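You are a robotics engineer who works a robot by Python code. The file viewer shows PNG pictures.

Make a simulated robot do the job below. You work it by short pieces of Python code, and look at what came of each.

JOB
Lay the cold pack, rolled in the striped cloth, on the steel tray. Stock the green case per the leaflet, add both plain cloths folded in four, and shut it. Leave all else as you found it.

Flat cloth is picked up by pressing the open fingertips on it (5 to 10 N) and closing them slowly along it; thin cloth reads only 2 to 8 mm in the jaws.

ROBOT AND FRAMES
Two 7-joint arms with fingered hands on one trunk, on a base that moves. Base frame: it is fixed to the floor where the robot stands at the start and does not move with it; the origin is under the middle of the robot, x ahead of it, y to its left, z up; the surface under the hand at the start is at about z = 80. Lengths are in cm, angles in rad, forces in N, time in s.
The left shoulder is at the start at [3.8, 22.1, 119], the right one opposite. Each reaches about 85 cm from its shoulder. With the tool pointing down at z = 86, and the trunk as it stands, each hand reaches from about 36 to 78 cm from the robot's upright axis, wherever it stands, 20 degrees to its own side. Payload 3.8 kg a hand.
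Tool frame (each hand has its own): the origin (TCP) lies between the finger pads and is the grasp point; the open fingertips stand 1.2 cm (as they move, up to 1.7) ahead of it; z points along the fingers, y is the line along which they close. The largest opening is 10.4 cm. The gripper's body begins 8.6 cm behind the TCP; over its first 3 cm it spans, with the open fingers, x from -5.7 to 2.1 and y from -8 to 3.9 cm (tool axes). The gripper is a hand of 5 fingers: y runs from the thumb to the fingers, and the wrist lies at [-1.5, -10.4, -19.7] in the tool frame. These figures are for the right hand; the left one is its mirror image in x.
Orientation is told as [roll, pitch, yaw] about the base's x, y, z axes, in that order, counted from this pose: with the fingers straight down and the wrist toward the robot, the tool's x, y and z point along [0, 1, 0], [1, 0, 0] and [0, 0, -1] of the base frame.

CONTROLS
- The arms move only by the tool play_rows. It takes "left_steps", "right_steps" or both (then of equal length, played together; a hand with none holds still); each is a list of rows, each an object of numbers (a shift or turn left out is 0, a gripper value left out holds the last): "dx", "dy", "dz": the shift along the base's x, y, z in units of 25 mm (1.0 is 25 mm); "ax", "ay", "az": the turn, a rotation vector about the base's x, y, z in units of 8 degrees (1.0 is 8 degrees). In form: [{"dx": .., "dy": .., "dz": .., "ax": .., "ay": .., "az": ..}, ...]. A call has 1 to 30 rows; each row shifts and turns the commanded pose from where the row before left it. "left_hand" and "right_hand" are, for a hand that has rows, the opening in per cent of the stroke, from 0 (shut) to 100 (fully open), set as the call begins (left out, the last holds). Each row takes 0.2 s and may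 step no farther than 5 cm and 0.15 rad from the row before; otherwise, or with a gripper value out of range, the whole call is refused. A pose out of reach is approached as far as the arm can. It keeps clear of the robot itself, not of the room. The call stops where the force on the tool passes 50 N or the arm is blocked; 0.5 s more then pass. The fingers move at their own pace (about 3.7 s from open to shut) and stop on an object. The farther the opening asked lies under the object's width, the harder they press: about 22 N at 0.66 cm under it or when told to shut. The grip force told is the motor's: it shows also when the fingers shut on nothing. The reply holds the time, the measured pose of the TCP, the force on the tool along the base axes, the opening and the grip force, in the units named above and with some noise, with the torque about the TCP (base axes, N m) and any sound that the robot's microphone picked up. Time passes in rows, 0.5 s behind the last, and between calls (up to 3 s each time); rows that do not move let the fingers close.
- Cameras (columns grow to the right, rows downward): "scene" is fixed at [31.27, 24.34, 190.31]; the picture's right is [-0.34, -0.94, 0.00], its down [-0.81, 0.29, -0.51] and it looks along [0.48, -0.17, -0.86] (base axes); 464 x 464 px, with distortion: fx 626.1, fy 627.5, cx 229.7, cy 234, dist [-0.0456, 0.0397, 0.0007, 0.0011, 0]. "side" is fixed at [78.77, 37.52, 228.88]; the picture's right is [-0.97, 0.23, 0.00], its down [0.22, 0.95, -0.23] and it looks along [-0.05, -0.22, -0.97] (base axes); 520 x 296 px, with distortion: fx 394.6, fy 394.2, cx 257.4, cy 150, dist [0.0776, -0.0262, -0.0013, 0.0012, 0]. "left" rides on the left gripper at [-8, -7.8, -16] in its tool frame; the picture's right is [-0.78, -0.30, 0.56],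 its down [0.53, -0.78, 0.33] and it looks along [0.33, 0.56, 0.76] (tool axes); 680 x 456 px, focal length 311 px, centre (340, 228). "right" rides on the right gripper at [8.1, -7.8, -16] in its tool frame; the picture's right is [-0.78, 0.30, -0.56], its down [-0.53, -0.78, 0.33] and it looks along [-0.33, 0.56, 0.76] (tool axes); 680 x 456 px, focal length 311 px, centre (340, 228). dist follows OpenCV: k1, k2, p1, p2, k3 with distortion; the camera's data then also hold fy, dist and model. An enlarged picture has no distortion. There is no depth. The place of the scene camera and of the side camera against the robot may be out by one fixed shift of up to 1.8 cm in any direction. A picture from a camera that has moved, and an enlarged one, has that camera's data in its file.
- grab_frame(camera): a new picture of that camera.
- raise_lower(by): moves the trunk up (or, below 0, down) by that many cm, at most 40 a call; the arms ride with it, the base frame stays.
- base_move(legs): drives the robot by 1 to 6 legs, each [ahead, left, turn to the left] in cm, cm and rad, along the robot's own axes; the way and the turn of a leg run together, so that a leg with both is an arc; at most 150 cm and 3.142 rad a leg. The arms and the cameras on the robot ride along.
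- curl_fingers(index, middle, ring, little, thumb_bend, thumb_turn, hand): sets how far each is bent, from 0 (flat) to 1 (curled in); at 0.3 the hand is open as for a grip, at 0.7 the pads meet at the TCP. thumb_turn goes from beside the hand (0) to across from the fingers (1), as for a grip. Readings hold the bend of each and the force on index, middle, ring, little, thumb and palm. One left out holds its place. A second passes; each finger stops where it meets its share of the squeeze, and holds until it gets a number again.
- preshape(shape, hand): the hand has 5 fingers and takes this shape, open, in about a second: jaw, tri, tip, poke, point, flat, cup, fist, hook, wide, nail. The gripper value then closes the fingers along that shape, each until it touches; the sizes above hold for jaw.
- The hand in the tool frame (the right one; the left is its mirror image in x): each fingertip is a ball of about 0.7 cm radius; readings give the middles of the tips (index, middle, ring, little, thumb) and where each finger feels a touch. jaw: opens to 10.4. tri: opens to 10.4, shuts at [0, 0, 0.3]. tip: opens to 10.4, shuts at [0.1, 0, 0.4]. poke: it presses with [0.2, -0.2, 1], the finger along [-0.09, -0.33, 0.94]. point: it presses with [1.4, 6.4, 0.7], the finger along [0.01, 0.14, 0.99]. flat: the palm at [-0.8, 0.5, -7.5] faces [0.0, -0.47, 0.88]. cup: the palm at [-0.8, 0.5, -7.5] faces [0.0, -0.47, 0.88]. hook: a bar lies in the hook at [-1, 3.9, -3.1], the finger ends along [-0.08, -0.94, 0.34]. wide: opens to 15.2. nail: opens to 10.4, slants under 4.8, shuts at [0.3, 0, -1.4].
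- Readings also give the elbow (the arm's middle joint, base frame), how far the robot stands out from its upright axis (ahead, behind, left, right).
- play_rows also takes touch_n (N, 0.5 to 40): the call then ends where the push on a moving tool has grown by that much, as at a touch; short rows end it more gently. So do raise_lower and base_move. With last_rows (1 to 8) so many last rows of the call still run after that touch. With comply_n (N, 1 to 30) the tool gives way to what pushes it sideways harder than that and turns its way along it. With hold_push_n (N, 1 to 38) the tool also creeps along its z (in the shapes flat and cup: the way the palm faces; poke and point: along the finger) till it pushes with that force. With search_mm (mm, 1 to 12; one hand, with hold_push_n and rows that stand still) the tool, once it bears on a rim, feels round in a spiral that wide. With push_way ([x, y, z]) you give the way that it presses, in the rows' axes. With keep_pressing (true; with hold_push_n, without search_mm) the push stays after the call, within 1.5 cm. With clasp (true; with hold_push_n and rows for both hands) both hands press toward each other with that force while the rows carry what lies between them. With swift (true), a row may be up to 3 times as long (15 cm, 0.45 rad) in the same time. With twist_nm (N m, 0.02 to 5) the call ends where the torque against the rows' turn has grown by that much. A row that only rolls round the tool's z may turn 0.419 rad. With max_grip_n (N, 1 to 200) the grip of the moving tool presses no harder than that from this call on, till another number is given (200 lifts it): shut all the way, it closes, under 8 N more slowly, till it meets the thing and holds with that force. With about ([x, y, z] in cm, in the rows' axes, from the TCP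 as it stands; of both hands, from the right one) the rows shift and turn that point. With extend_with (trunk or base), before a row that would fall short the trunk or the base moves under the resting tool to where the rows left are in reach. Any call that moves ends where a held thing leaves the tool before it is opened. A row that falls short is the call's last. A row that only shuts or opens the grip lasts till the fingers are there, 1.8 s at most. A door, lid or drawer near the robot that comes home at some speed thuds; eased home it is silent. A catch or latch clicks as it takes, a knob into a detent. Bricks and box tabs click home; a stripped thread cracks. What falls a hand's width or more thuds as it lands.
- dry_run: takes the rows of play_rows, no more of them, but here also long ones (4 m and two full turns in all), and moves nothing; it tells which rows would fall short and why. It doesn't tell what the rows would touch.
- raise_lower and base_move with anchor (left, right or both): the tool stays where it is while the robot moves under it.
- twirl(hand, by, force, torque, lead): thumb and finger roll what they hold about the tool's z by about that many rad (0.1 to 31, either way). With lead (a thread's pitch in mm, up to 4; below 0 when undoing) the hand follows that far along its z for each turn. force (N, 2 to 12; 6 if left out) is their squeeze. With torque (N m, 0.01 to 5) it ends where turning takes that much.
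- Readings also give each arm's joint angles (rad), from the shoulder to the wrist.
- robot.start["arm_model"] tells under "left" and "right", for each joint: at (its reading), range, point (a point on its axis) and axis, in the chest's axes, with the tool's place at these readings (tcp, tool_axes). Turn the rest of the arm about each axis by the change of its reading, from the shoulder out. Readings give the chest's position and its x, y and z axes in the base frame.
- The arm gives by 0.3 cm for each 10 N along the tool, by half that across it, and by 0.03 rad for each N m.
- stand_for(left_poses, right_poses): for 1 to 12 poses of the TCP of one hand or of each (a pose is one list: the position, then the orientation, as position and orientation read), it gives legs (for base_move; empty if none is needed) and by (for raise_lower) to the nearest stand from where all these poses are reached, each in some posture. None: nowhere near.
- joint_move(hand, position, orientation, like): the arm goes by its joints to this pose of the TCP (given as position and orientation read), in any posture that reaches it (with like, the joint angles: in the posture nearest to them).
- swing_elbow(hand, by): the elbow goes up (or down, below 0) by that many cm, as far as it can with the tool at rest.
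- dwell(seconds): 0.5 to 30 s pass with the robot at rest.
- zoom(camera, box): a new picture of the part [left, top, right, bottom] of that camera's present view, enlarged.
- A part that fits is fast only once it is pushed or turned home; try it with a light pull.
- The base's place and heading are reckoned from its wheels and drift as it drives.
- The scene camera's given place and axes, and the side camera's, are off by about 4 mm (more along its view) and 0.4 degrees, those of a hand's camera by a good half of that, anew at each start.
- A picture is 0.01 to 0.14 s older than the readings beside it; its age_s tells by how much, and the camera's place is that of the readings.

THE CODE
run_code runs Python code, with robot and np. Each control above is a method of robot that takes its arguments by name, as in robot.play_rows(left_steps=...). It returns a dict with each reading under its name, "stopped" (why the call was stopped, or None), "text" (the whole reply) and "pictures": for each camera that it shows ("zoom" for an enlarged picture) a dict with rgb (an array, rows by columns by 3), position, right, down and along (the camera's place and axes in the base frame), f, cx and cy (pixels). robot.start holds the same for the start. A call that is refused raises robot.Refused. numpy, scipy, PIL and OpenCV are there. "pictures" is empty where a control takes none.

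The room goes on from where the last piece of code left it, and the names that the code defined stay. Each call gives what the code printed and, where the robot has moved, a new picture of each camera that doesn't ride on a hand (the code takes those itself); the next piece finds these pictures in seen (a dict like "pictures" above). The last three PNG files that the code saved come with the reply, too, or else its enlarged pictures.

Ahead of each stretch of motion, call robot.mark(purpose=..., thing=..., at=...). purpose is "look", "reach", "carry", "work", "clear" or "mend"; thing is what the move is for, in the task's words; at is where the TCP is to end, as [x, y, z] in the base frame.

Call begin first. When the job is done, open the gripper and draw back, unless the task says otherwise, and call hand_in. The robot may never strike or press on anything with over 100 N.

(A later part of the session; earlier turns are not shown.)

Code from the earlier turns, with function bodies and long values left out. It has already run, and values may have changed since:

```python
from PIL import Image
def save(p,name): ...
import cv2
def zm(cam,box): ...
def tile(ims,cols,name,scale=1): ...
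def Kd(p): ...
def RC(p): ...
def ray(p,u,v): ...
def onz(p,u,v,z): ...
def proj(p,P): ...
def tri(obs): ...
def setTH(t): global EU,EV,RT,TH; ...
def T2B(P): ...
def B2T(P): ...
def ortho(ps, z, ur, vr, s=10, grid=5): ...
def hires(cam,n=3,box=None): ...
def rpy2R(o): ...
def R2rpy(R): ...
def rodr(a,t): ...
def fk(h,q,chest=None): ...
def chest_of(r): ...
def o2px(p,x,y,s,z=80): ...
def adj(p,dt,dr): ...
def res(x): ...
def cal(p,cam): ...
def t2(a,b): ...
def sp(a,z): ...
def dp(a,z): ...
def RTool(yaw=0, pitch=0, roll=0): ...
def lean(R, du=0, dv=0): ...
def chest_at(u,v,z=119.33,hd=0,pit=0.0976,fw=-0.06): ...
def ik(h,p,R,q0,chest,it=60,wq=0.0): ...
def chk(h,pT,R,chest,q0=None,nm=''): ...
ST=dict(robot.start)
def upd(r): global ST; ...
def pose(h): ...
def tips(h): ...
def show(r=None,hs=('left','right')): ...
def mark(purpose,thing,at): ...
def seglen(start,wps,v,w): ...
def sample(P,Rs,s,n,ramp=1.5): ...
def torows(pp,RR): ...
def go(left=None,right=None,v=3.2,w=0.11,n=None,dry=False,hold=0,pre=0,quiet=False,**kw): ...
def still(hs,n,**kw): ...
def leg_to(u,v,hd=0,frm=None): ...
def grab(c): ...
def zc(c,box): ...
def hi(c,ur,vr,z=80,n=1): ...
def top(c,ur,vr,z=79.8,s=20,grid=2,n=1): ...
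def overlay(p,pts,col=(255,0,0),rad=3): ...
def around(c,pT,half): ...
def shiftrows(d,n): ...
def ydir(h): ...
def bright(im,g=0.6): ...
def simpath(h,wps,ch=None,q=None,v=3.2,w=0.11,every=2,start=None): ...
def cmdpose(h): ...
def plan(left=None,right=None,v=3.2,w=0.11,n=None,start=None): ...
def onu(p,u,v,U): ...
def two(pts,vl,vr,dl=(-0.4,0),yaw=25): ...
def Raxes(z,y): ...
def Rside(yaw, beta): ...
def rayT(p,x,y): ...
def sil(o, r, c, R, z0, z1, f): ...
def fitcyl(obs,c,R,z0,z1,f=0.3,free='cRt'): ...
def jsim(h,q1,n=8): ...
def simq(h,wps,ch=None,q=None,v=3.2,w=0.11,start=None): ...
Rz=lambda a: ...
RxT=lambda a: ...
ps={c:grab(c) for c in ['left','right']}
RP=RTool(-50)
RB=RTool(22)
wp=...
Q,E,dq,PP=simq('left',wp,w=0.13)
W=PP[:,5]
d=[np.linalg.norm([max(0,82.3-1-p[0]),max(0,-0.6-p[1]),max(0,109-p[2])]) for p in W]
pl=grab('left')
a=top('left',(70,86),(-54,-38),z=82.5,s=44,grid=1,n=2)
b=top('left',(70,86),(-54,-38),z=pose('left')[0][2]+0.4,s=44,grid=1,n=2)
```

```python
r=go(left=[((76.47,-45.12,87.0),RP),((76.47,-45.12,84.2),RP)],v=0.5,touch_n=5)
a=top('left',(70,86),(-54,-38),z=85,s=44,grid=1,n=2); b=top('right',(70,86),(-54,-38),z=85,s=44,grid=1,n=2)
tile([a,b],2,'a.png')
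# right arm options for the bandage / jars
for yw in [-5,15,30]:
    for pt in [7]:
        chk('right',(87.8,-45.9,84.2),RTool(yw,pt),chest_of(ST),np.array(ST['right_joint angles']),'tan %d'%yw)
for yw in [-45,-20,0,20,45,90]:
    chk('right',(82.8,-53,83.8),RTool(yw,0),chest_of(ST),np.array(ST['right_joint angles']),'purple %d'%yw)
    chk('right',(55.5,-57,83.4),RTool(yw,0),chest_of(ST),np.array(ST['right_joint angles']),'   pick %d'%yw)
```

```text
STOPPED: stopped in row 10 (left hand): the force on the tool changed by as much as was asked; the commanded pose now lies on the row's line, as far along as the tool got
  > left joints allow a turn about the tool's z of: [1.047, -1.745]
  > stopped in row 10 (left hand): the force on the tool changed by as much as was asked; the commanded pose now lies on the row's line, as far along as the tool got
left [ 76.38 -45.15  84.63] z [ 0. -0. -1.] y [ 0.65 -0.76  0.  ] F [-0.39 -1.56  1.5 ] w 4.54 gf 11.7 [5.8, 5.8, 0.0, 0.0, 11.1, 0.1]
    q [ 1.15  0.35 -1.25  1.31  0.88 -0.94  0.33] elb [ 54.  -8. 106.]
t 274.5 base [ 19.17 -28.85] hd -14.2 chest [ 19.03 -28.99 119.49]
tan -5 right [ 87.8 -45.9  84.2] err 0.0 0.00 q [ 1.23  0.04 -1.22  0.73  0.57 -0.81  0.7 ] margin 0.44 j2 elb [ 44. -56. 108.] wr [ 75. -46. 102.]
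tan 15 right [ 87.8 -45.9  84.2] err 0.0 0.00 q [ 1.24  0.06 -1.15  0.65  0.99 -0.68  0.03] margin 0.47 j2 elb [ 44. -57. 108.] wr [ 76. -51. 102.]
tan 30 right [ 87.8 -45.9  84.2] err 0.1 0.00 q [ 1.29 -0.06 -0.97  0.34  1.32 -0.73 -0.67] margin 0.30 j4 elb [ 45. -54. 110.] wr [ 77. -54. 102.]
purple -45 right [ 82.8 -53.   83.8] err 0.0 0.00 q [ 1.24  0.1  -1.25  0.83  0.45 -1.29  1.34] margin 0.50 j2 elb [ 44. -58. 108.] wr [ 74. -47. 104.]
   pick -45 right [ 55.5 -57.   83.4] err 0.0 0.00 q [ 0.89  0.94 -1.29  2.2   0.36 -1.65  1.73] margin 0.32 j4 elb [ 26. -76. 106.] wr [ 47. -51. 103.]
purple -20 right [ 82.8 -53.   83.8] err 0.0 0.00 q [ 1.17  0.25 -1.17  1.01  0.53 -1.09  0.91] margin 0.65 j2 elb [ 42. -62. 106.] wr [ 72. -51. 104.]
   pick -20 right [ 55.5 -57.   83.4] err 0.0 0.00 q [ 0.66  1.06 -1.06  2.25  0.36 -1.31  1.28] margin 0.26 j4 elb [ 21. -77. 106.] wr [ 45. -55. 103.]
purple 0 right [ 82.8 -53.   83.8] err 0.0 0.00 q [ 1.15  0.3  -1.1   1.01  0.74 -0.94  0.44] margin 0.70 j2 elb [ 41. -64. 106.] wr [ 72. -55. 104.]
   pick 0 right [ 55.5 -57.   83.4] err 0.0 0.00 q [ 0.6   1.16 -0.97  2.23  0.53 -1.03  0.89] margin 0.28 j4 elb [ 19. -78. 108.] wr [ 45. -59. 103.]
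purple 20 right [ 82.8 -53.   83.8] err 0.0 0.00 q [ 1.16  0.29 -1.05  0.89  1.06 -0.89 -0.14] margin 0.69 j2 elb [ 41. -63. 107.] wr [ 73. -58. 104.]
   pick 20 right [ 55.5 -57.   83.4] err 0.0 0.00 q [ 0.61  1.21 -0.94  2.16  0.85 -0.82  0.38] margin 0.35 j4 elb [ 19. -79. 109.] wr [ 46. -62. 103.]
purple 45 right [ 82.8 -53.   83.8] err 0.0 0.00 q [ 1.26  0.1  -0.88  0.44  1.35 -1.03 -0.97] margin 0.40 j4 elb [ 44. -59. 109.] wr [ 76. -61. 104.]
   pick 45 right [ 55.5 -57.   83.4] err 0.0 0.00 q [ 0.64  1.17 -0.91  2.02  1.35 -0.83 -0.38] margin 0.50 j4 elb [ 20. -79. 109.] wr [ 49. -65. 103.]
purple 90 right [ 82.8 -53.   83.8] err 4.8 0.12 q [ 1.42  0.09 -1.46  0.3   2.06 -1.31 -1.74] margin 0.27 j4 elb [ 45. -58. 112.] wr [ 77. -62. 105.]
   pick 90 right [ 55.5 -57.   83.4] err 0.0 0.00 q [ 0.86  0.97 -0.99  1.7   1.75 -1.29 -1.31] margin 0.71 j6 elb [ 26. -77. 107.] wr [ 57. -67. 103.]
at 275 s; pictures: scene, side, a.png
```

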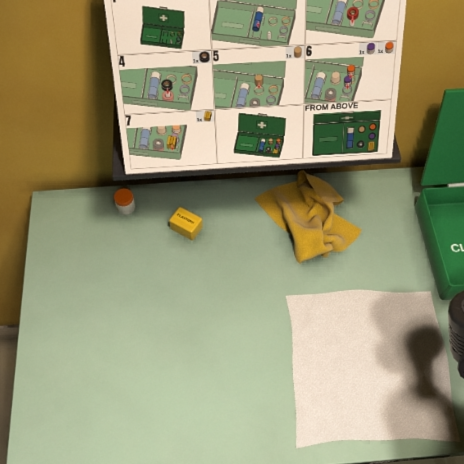

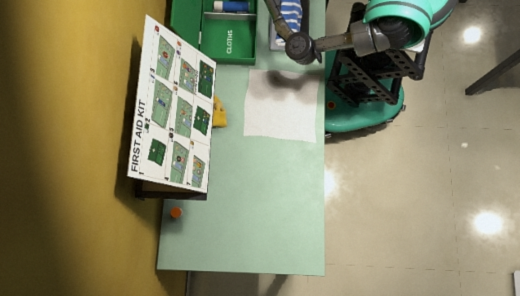

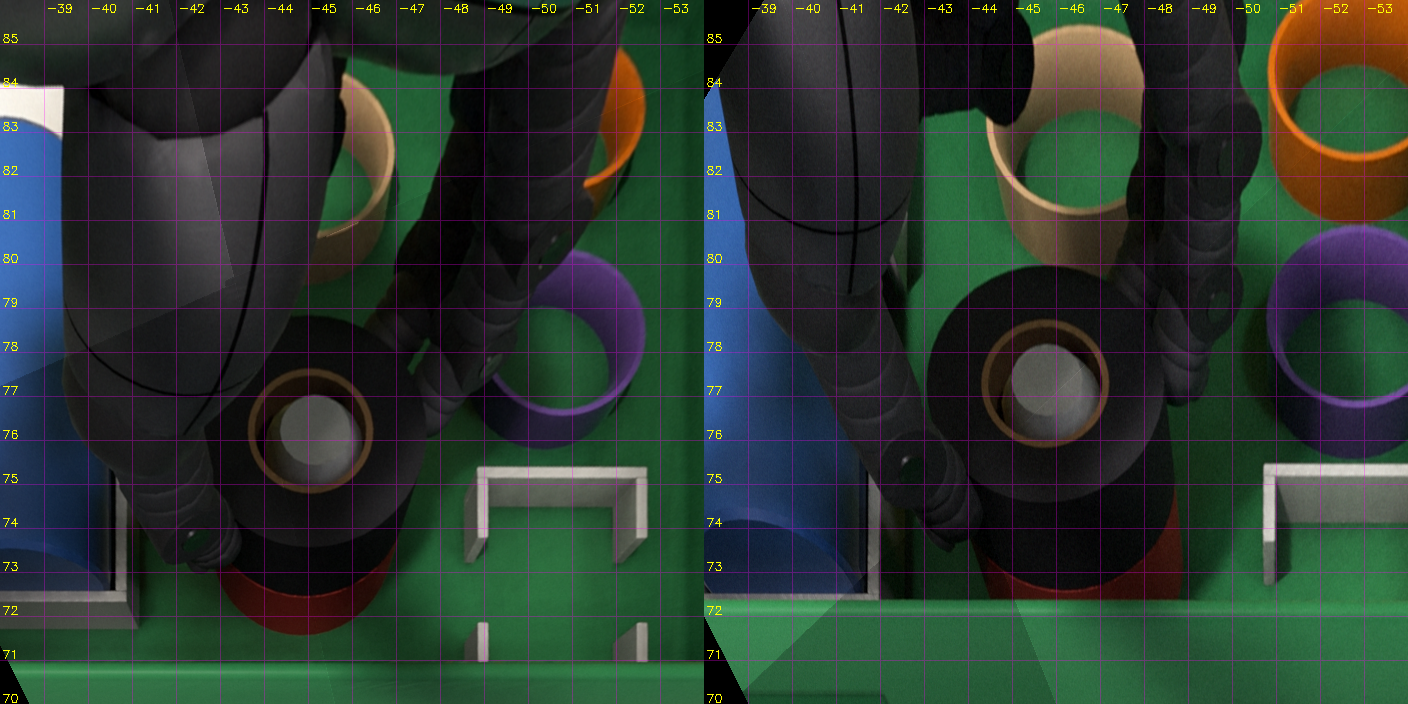

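```python
mark('clear','black tape',(73,-16,94))
r=go(left=[((76.42,-45.13,84.8),RP)],n=1,hold=2,left_hand=58,quiet=True); print(ST['left_grip_width'],ST['left_finger forces'])
r=go(left=[((76.4,-45.1,88.5),RP),((75.8,-42,92),RTool(-52)),((74.8,-31,94),RTool(-58))],v=3.0,quiet=True)
RD=RTool(-5,7)
wl=[((73,-15,94),RTool(-65))]
wr=[((70,-56,94),RTool(-10,7)),((83,-48,93),RD),((87.2,-46.1,90.3),RD),((87.9,-45.85,87.6),RD)]
Q,E,dq,PP=simq('right',wr); print(Q[-1],E,dq)
mark('carry','bandage into the tan ring',(87.9,-45.85,84.2))
r=go(left=wl,right=wr)
pl=grab('left'); pr=grab('right'); tile([pl['rgb'],pr['rgb']],2,'b.png'); print(B2T(pl['position']),B2T(pr['position']))
a=top('right',(80,96),(-56,-38),z=81.6,s=44,grid=1,n=2); b=top('left',(80,96),(-56,-38),z=81.4,s=44,grid=1,n=2); tile([a,b],2,'a.png')
```

```text
6.02 [0.0, 0.0, 0.1, 0.0, 0.1, 0.0]
[ 1.22  0.05 -1.09  0.82  0.51 -0.91  0.64] 1.738935653583098e-05 0.20532441678854363
  > left joints allow a turn about the tool's z of: [2.618, -3.142]
  > right joints allow a turn about the tool's z of: [0.698, -0.698]
left [ 73.   -15.1   94.01] z [ 0.01 -0.   -1.  ] y [ 0.43 -0.9   0.  ] F [ 0.23 -0.45 -0.4 ] w 6.14 gf 0.0 [0.0, 0.1, 0.0, 0.0, 0.0, 0.0]
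    q [ 0.97  1.27 -0.93  1.86  1.64 -0.99 -0.44] elb [ 44.  16. 113.]
right [ 87.86 -45.76  87.59] z [ 0.12 -0.02 -0.99] y [ 0.99 -0.09  0.12] F [-0.12  0.07 -0.3 ] w 3.09 gf 14.4 [6.9, 6.0, 0.0, 0.1, 12.3, 0.1]
    q [ 1.22  0.05 -1.07  0.82  0.5  -0.92  0.64] elb [ 44. -57. 108.]
t 280.6 base [ 19.16 -28.85] hd -14.2 chest [ 19.06 -28.99 119.46]
[ 62.24 -11.43 109.92] [ 79.03 -36.87 102.35]
at 281 s; pictures: scene, side, b.png, a.png
```

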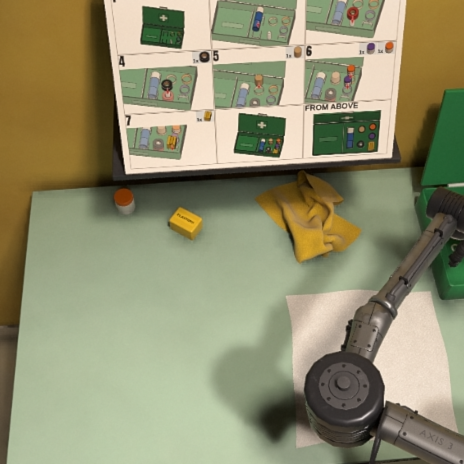

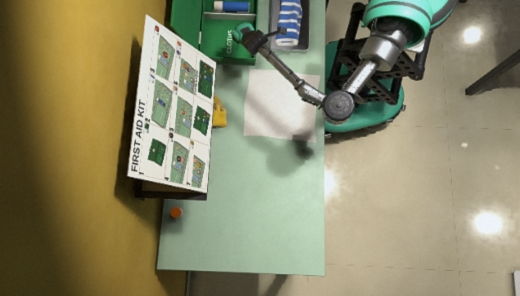

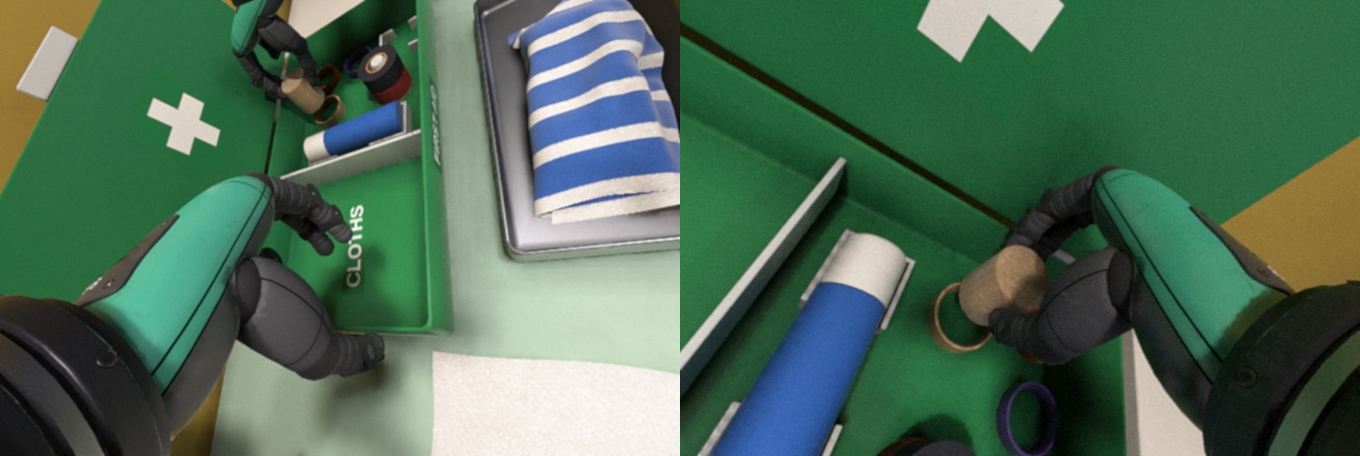

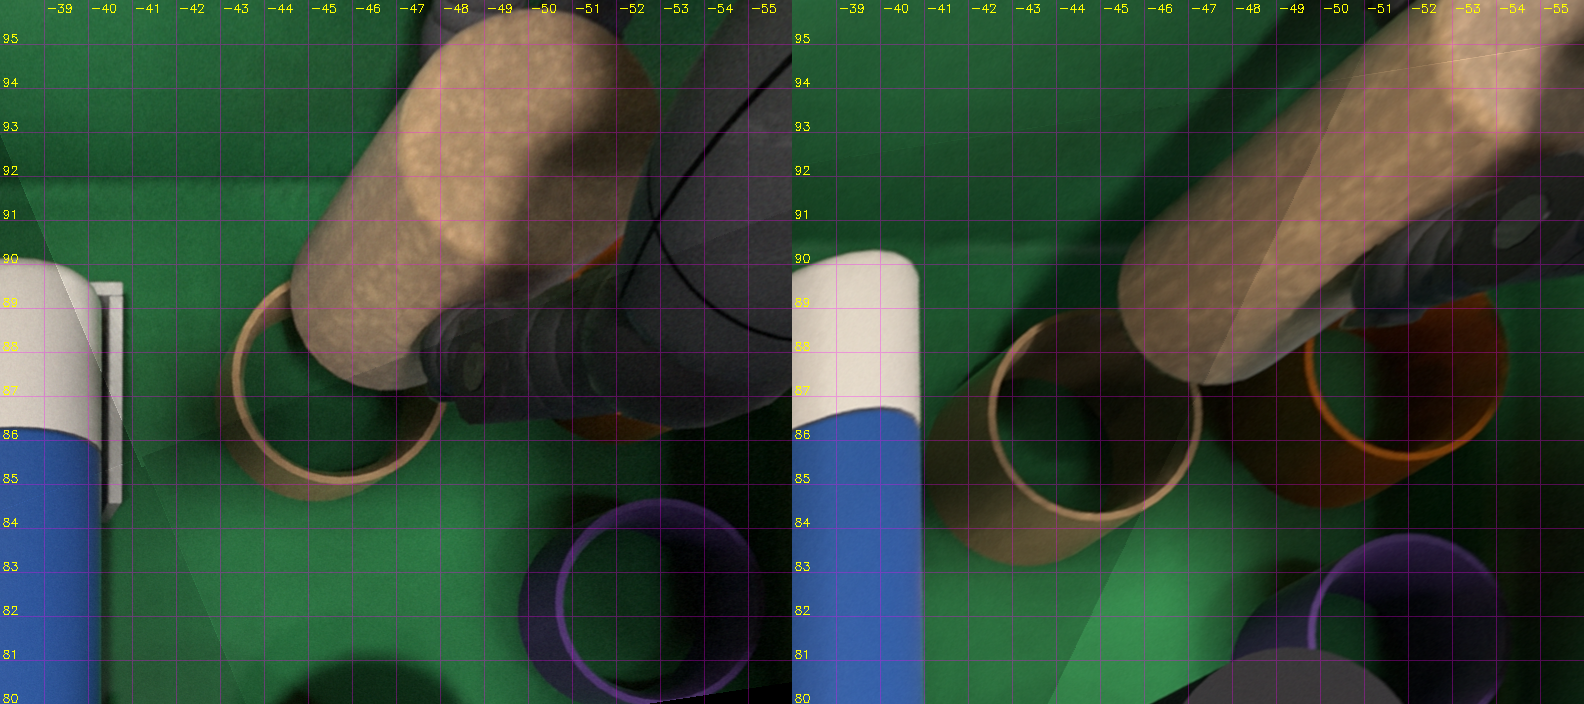

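```python
r=go(right=[((87.1,-45.77,86.4),RD),((87.08,-45.77,85.8),RD)],v=1.2,quiet=True)
a0=top('right',(82,94),(-52,-40),z=81.6,s=44,grid=1,n=1)
r=go(right=[((87.08,-45.77,83.8),RD)],v=0.4,touch_n=4)
a=top('right',(82,94),(-52,-40),z=81.6,s=44,grid=1,n=1); b=top('left',(82,94),(-52,-40),z=81.4,s=44,grid=1,n=1); tile([a0,a,b],3,'a.png')
z=zc('left',[225,0,385,130]); Image.fromarray(np.asarray(z['rgb']).astype(np.uint8)).save('b.png'); ZL=z
```

```text
STOPPED: stopped in row 7 (right hand): the force on the tool changed by as much as was asked; the commanded pose now lies on the row's line, as far along as the tool got
  > right joints allow a turn about the tool's z of: [0.698, -0.698]
  > stopped in row 7 (right hand): the force on the tool changed by as much as was asked; the commanded pose now lies on the row's line, as far along as the tool got
right [ 87.08 -45.76  84.29] z [ 0.12 -0.01 -0.99] y [ 0.99 -0.09  0.12] F [-0.27  0.24  1.2 ] w 3.11 gf 13.8 [7.2, 5.9, 0.0, 0.0, 12.6, 0.0]
    q [ 1.16  0.06 -1.08  0.81  0.46 -0.87  0.66] elb [ 43. -57. 106.]
t 283.7 base [ 19.16 -28.85] hd -14.2 chest [ 19.02 -28.96 119.46]
at 284 s; pictures: scene, side, a.png, b.png
```

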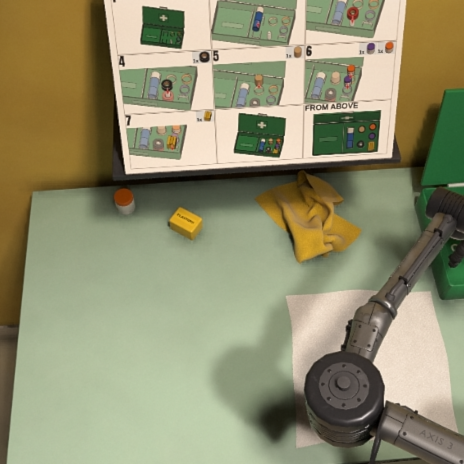

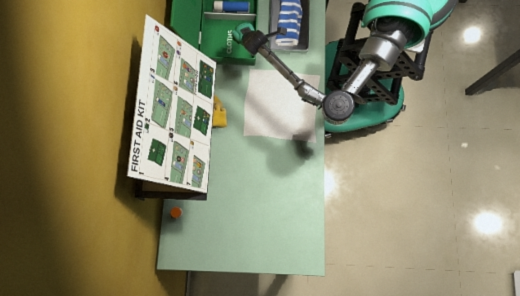

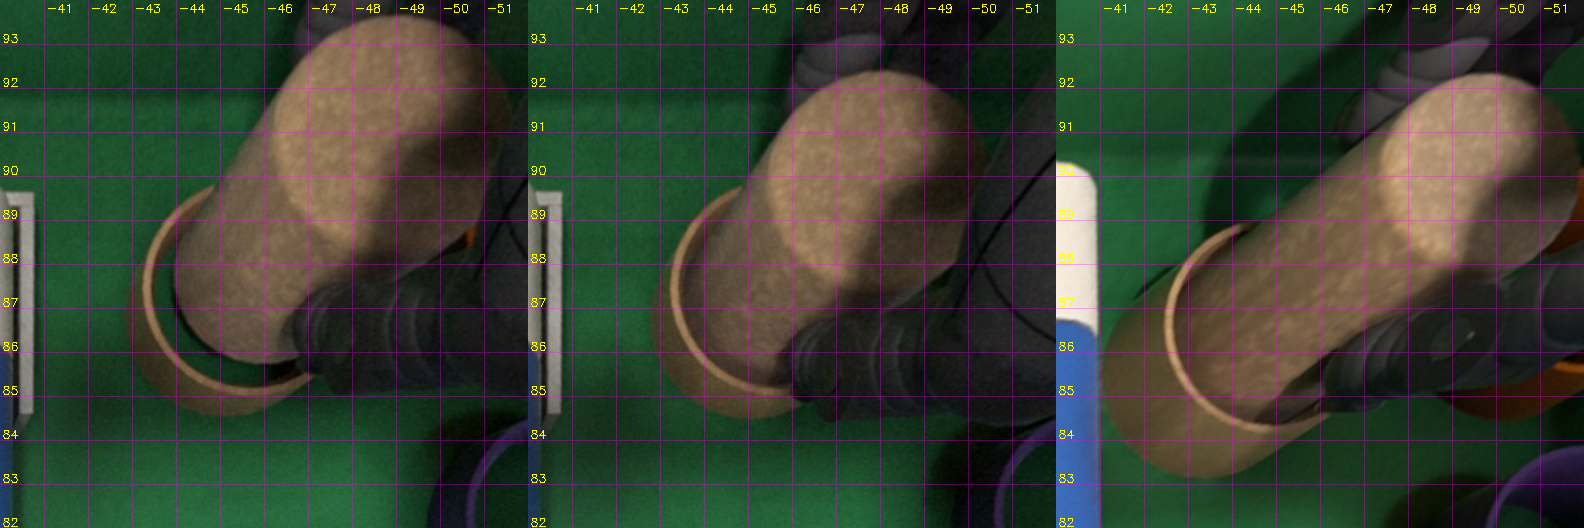

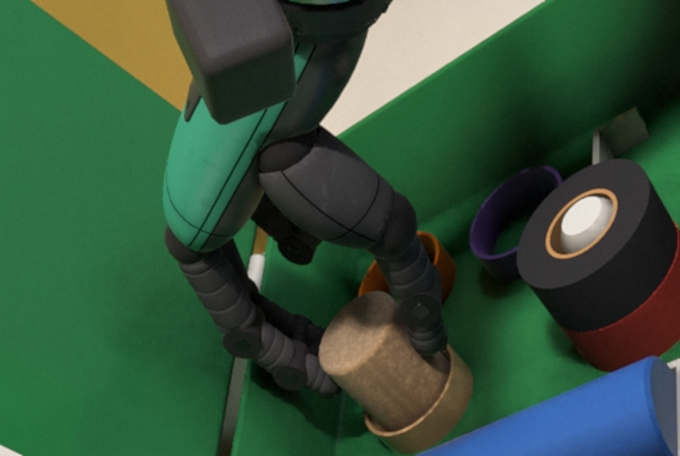

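```python
def toolplane(p,h,x0,off=(0,0,0),yr=(-9,9),zr=(-12,3),s=40):
    P0,R=pose(h); P0=T2B(P0+np.array(off))
    ys=np.arange(yr[0],yr[1],1/s); zs=np.arange(zr[0],zr[1],1/s); Y,Z=np.meshgrid(ys,zs)
    P=P0+np.stack([np.full(Y.size,x0),Y.ravel(),Z.ravel()],1)@R.T
    uv=proj(p,P).astype(np.float32).reshape(Y.shape+(2,))
    out=cv2.remap(np.asarray(p['rgb']).astype(np.uint8),uv[...,0],uv[...,1],cv2.INTER_CUBIC)
    out=np.clip((out/255.)**0.6*255,0,255).astype(np.uint8); ov=out.copy()
    for y in range(int(yr[0]),int(yr[1])): cv2.line(ov,(int((y-yr[0])*s),0),(int((y-yr[0])*s),out.shape[0]),(255,0,255),1); cv2.putText(out,str(y),(int((y-yr[0])*s)+2,12),0,0.4,(255,255,0),1)
    for z in range(int(zr[0]),int(zr[1])): cv2.line(ov,(0,int((z-zr[0])*s)),(out.shape[1],int((z-zr[0])*s)),(255,0,255),1); cv2.putText(out,str(z),(2,int((z-zr[0])*s)-2),0,0.4,(255,255,0),1)
    out=cv2.addWeighted(ov,0.3,out,0.7,0)
    for t in np.array(ST[h+'_fingertips']): cv2.circle(out,(int((t[1]-yr[0])*s),int((t[2]-zr[0])*s)),int(0.7*s),(255,255,0),1)
    return out
off=(-0.85,0.8,-0.2)
tile([toolplane(ZL,'right',0.9,off),toolplane(ZL,'right',0.1,off)],2,'a.png')
# purple jar from the earlier right picture
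print(np.array(ST['right_fingertips']))
a=ortho(pr0:=ps['right'],84.3,(48,64),(-64,-48),40,1); b=ortho(ps['left'],84.1,(48,64),(-64,-48),40,1); tile([a,b],2,'b.png'); print(B2T(ps['right']['position']),B2T(ps['left']['position']))
```

```text
[[ 0.78  2.3   0.45]
 [-0.9   2.16  0.4 ]
 [-2.46 -0.32 -6.65]
 [-3.74 -0.61 -7.02]
 [-0.02 -2.46  0.34]]
[ 52.58 -50.92 108.88] [ 65.05 -24.41 110.96]
at 284 s; pictures: a.png, b.png
```

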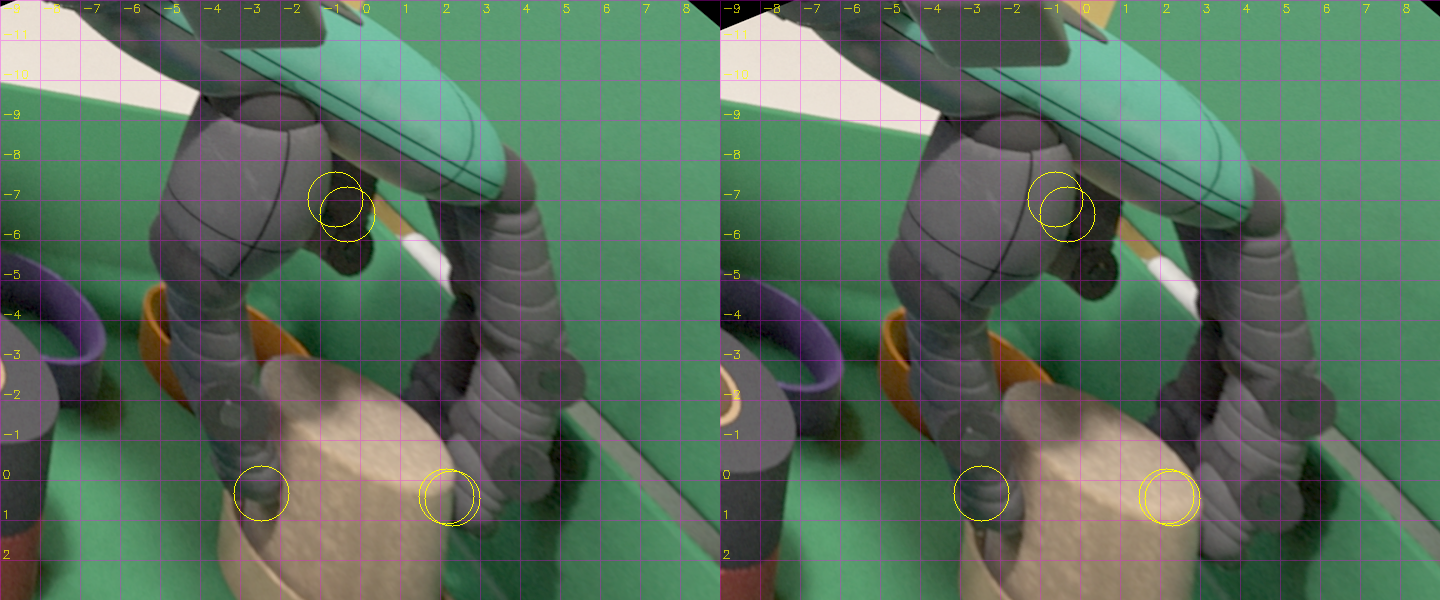

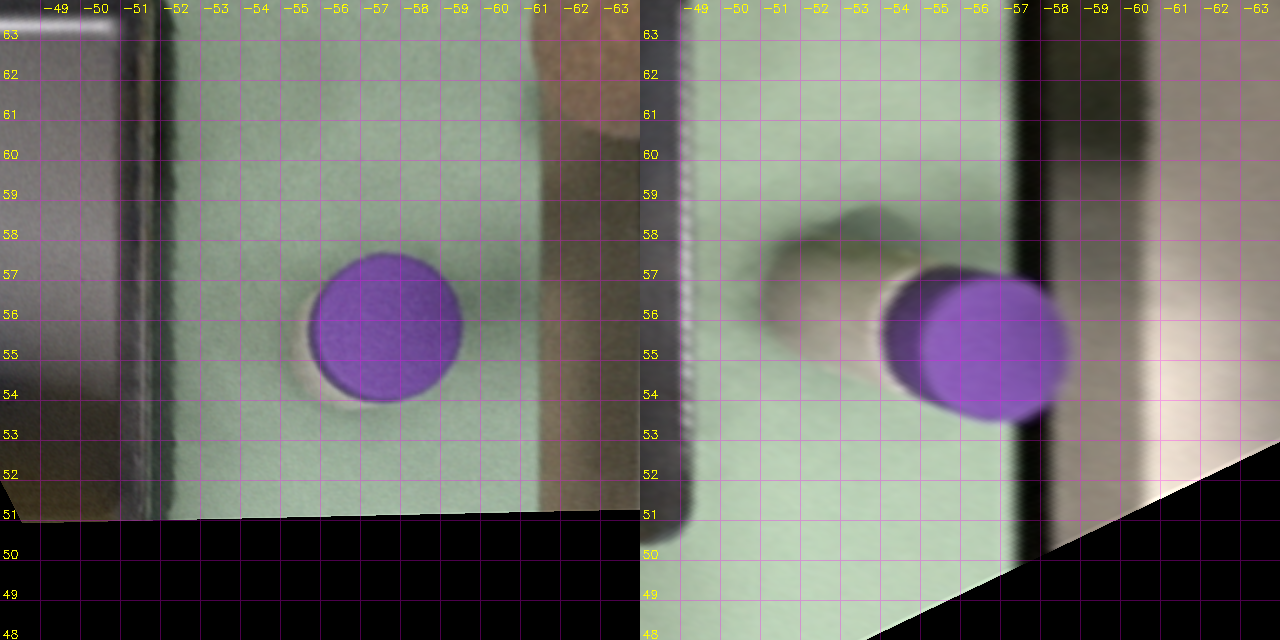

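```python
mark('clear','bandage',(87,-45.8,89))
r=go(right=[((87.08,-45.76,84.4),RD)],n=1,hold=2,right_hand=46,quiet=True); print(ST['right_grip_width'],ST['right_finger forces'],B2T(ST['right_contact_force']))
r=go(right=[((87.0,-45.76,87.8),RD)],v=2.0,quiet=True)
RJ=RTool(0,0)
wr=[((85,-46.5,91),RTool(-4,6)),((72,-53,92.5),RTool(-2,3)),((59,-57.2,91),RJ),((56.1,-57.6,87.6),RJ)]
Q,E,dq,PP=simq('right',wr); print(Q[-1],E,dq)
mark('reach','purple jar',(56.0,-57.6,84))
r=go(right=wr,right_hand=60)
pr=grab('right'); print(B2T(pr['position']))
a=top('right',(48,64),(-64,-48),z=84.3,s=40,grid=1,n=1); b=top('left',(70,96),(-58,-32),z=84.5,s=25,grid=2,n=2); tile([a,b],2,'a.png')
```

```text
4.37 [0.0, 0.0, 0.0, 0.0, 0.0, 0.0] [ 0.03 -0.1  -0.4 ]
[ 0.63  1.18 -0.88  2.28  0.66 -1.1   0.84] 1.3731103114763638e-05 0.15771644637495053
  > right joints allow a turn about the tool's z of: [1.047, -3.84]
right [ 56.07 -57.55  87.64] z [-0. -0. -1.] y [ 1. -0.  0.] F [ 0.25 -0.14 -0.3 ] w 6.21 gf 0.1 [0.0, 0.0, 0.0, 0.1, 0.0, 0.1]
    q [ 0.65  1.19 -0.89  2.29  0.66 -1.1   0.85] elb [ 19. -79. 109.]
t 289.0 base [ 19.16 -28.85] hd -14.2 chest [ 19.1  -28.98 119.39]
[ 48.43 -49.49 103.48]
at 289 s; pictures: scene, side, a.png
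```

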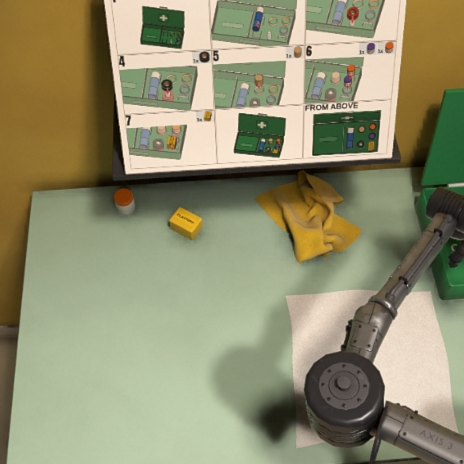

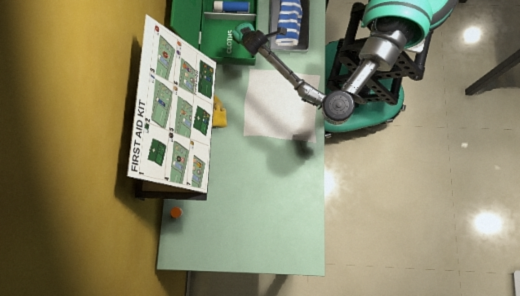

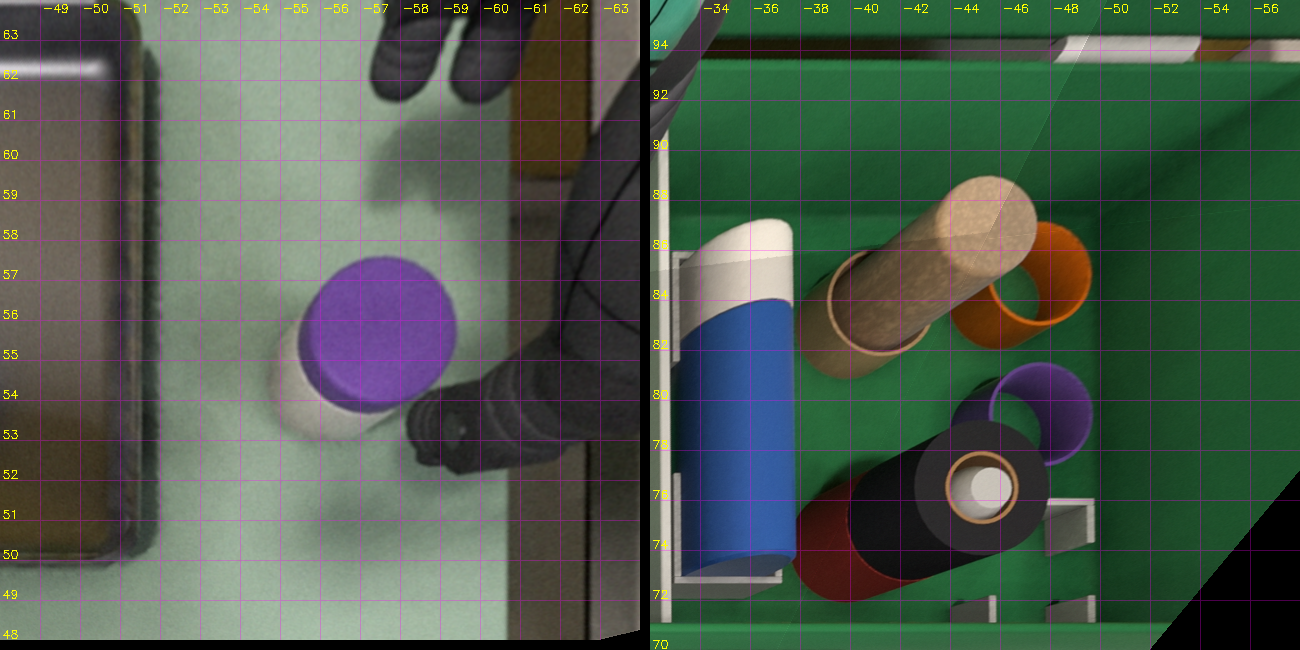

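```python
r=go(right=[((55.9,-57.55,86),RJ),((55.9,-57.55,83.95),RJ)],v=1.8,quiet=True)
r=still(['right'],5,right_hand=20,max_grip_n=12)
assert 2.7<ST['right_grip_width']<3.6
mark('carry','purple jar into the purple ring',(82.45,-53.05,84.3))
r=go(right=[((56.2,-57.5,88.5),RJ),((61,-56.6,93),RJ),((77,-53.8,93.3),RJ),((82,-53.1,91),RJ),((82.45,-53.05,87.2),RJ)])
pr=grab('right'); print(B2T(pr['position']))
a=top('right',(76,92),(-61,-45),z=81.6,s=44,grid=1,n=1); b=top('left',(76,92),(-61,-45),z=81.4,s=44,grid=1,n=1); tile([a,b],2,'a.png')
```

```text
> right joints allow a turn about the tool's z of: [1.222, -3.665]
right [ 55.91 -57.61  83.93] z [ 0. -0. -1.] y [1.   0.01 0.  ] F [ 0.05 -0.19 -0.3 ] w 2.99 gf 11.8 [5.6, 5.0, 0.1, 0.1, 11.1, 0.0]
    q [ 0.58  1.16 -0.93  2.23  0.57 -1.03  0.85] elb [ 19. -78. 108.]
t 292.4 base [ 19.16 -28.85] hd -14.2 chest [ 19.09 -29.   119.39]
  > right joints allow a turn about the tool's z of: [1.222, -0.873]
right [ 82.48 -52.95  87.21] z [-0. -0. -1.] y [ 1. -0. -0.] F [ 0.15 -0.17 -0.7 ] w 2.98 gf 12.1 [5.5, 5.4, 0.0, 0.0, 10.5, 0.1]
    q [ 1.14  0.32 -1.01  1.1   0.7  -1.06  0.43] elb [ 41. -64. 106.]
t 295.4 base [ 19.16 -28.85] hd -14.2 chest [ 19.09 -29.   119.4 ]
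[ 74.84 -44.91 103.06]
at 295 s; pictures: scene, side, a.png
```

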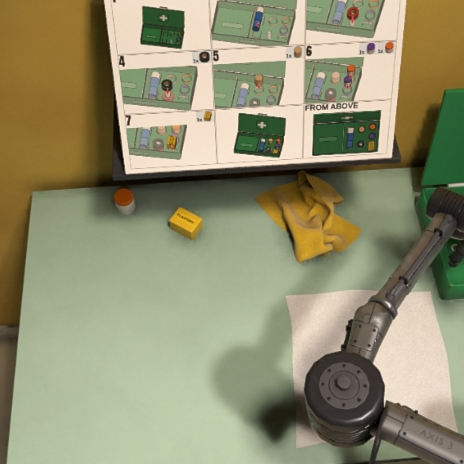

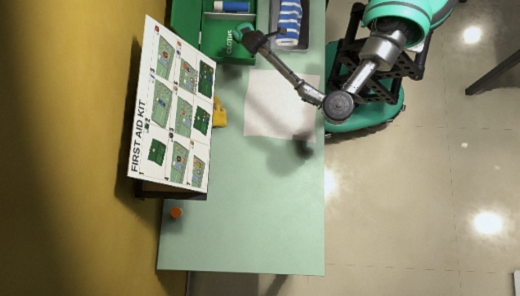

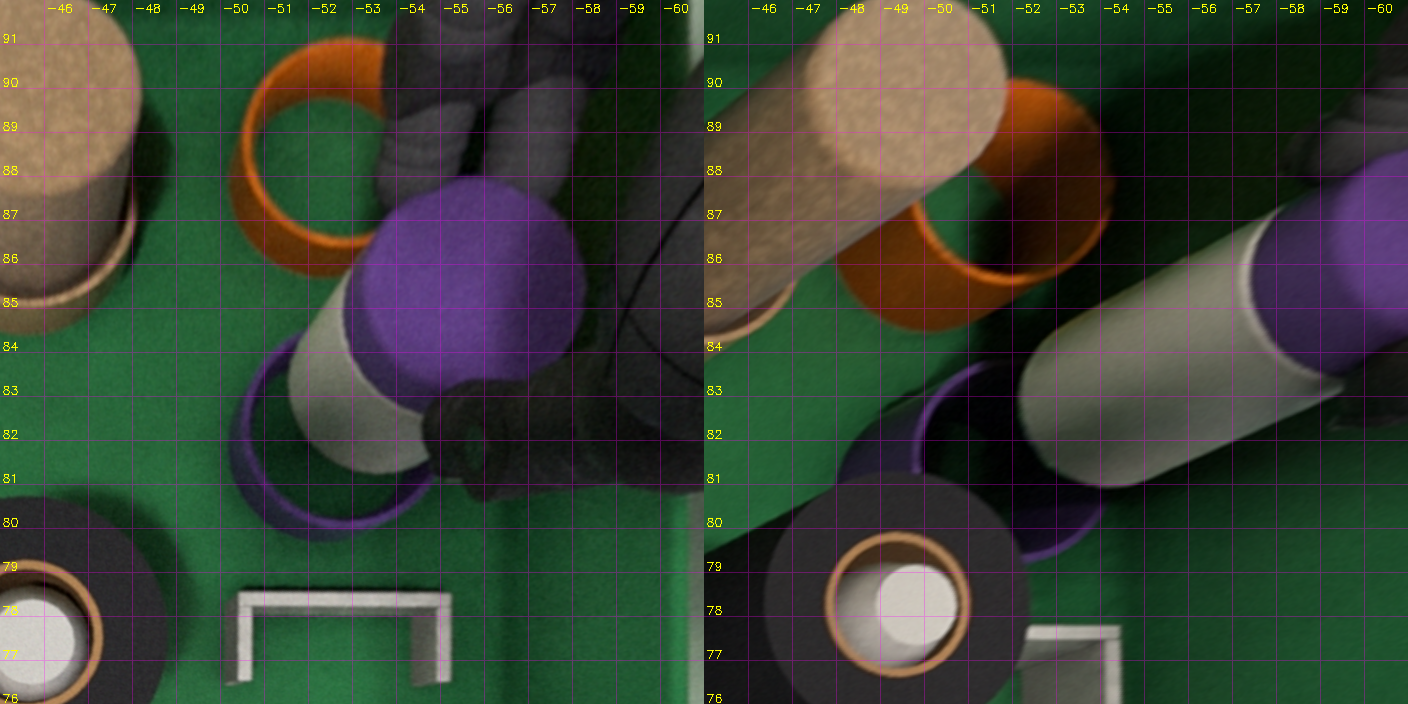

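```python
r=go(right=[((82.08,-52.78,86.5),RJ),((82.06,-52.77,86.1),RJ)],v=0.8)
pr=grab('right'); print(B2T(pr['position']))
a=top('right',(78,88),(-58,-48),z=81.85,s=70,grid=1,n=1); b=top('left',(77,87),(-57,-47),z=81.6,s=70,grid=1,n=1); tile([a,b],2,'a.png')
```

```text
> right joints allow a turn about the tool's z of: [1.222, -0.873]
right [ 82.01 -52.8   86.02] z [ 0.  0. -1.] y [ 1. -0.  0.] F [-0.04 -0.22 -0.8 ] w 2.98 gf 12.5 [5.6, 5.4, 0.0, 0.0, 10.5, 0.1]
    q [ 1.11  0.33 -1.01  1.13  0.68 -1.04  0.45] elb [ 40. -64. 105.]
t 296.5 base [ 19.16 -28.85] hd -14.2 chest [ 19.11 -28.97 119.4 ]
[ 74.3  -44.77 101.89]
at 296 s; pictures: scene, side, a.png
```

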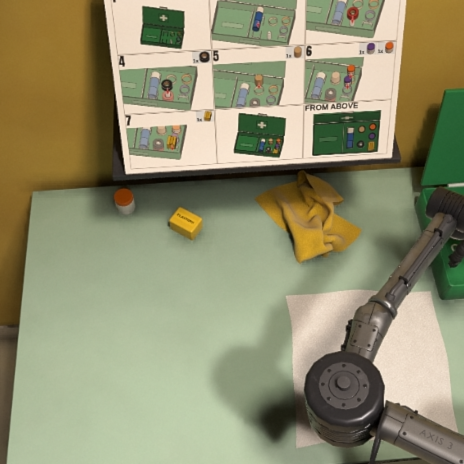

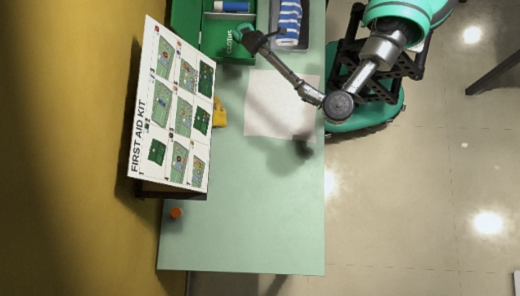

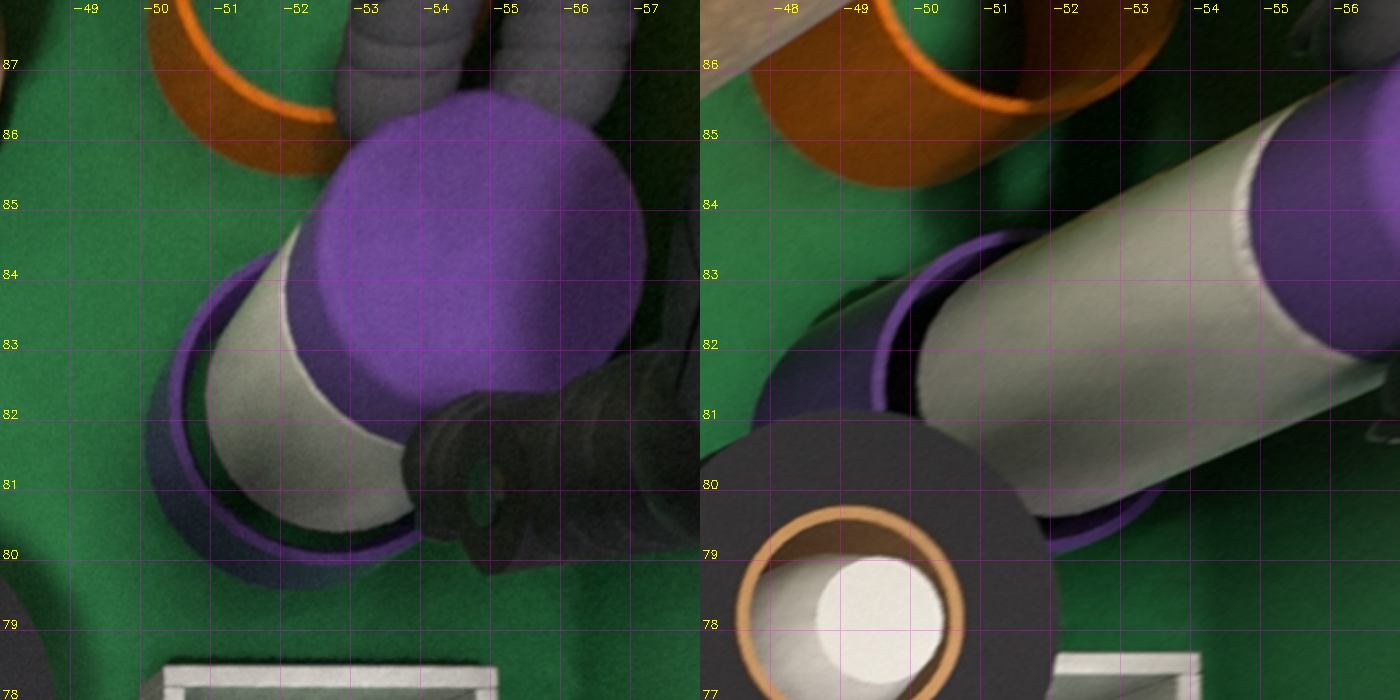

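```python
r=go(right=[((82.03,-52.77,83.95),RJ)],v=0.45,touch_n=4)
a=top('right',(78,88),(-58,-48),z=81.85,s=50,grid=1,n=1); b=top('left',(77,87),(-57,-47),z=81.6,s=50,grid=1,n=1); tile([a,b],2,'a.png')
print(ST['stands out'],ST['trunk travel left (down, up)'])
```

```text
STOPPED: stopped in row 7 (right hand): the force on the tool changed by as much as was asked; the commanded pose now lies on the row's line, as far along as the tool got
  > right joints allow a turn about the tool's z of: [1.222, -0.873]
  > stopped in row 7 (right hand): the force on the tool changed by as much as was asked; the commanded pose now lies on the row's line, as far along as the tool got
right [ 82.03 -52.83  84.63] z [ 0.  0. -1.] y [ 1. -0.  0.] F [ 0.25 -0.14  0.3 ] w 2.99 gf 12.4 [5.9, 6.1, 0.0, 0.0, 11.2, 0.1]
    q [ 1.1   0.32 -1.02  1.1   0.67 -1.    0.45] elb [ 40. -64. 105.]
t 298.4 base [ 19.17 -28.85] hd -14.2 chest [ 19.08 -28.98 119.4 ]
[73.0, 36.0, 56.0, 37.0] [-26.6, 19.1]
at 298 s; pictures: scene, side, a.png
```

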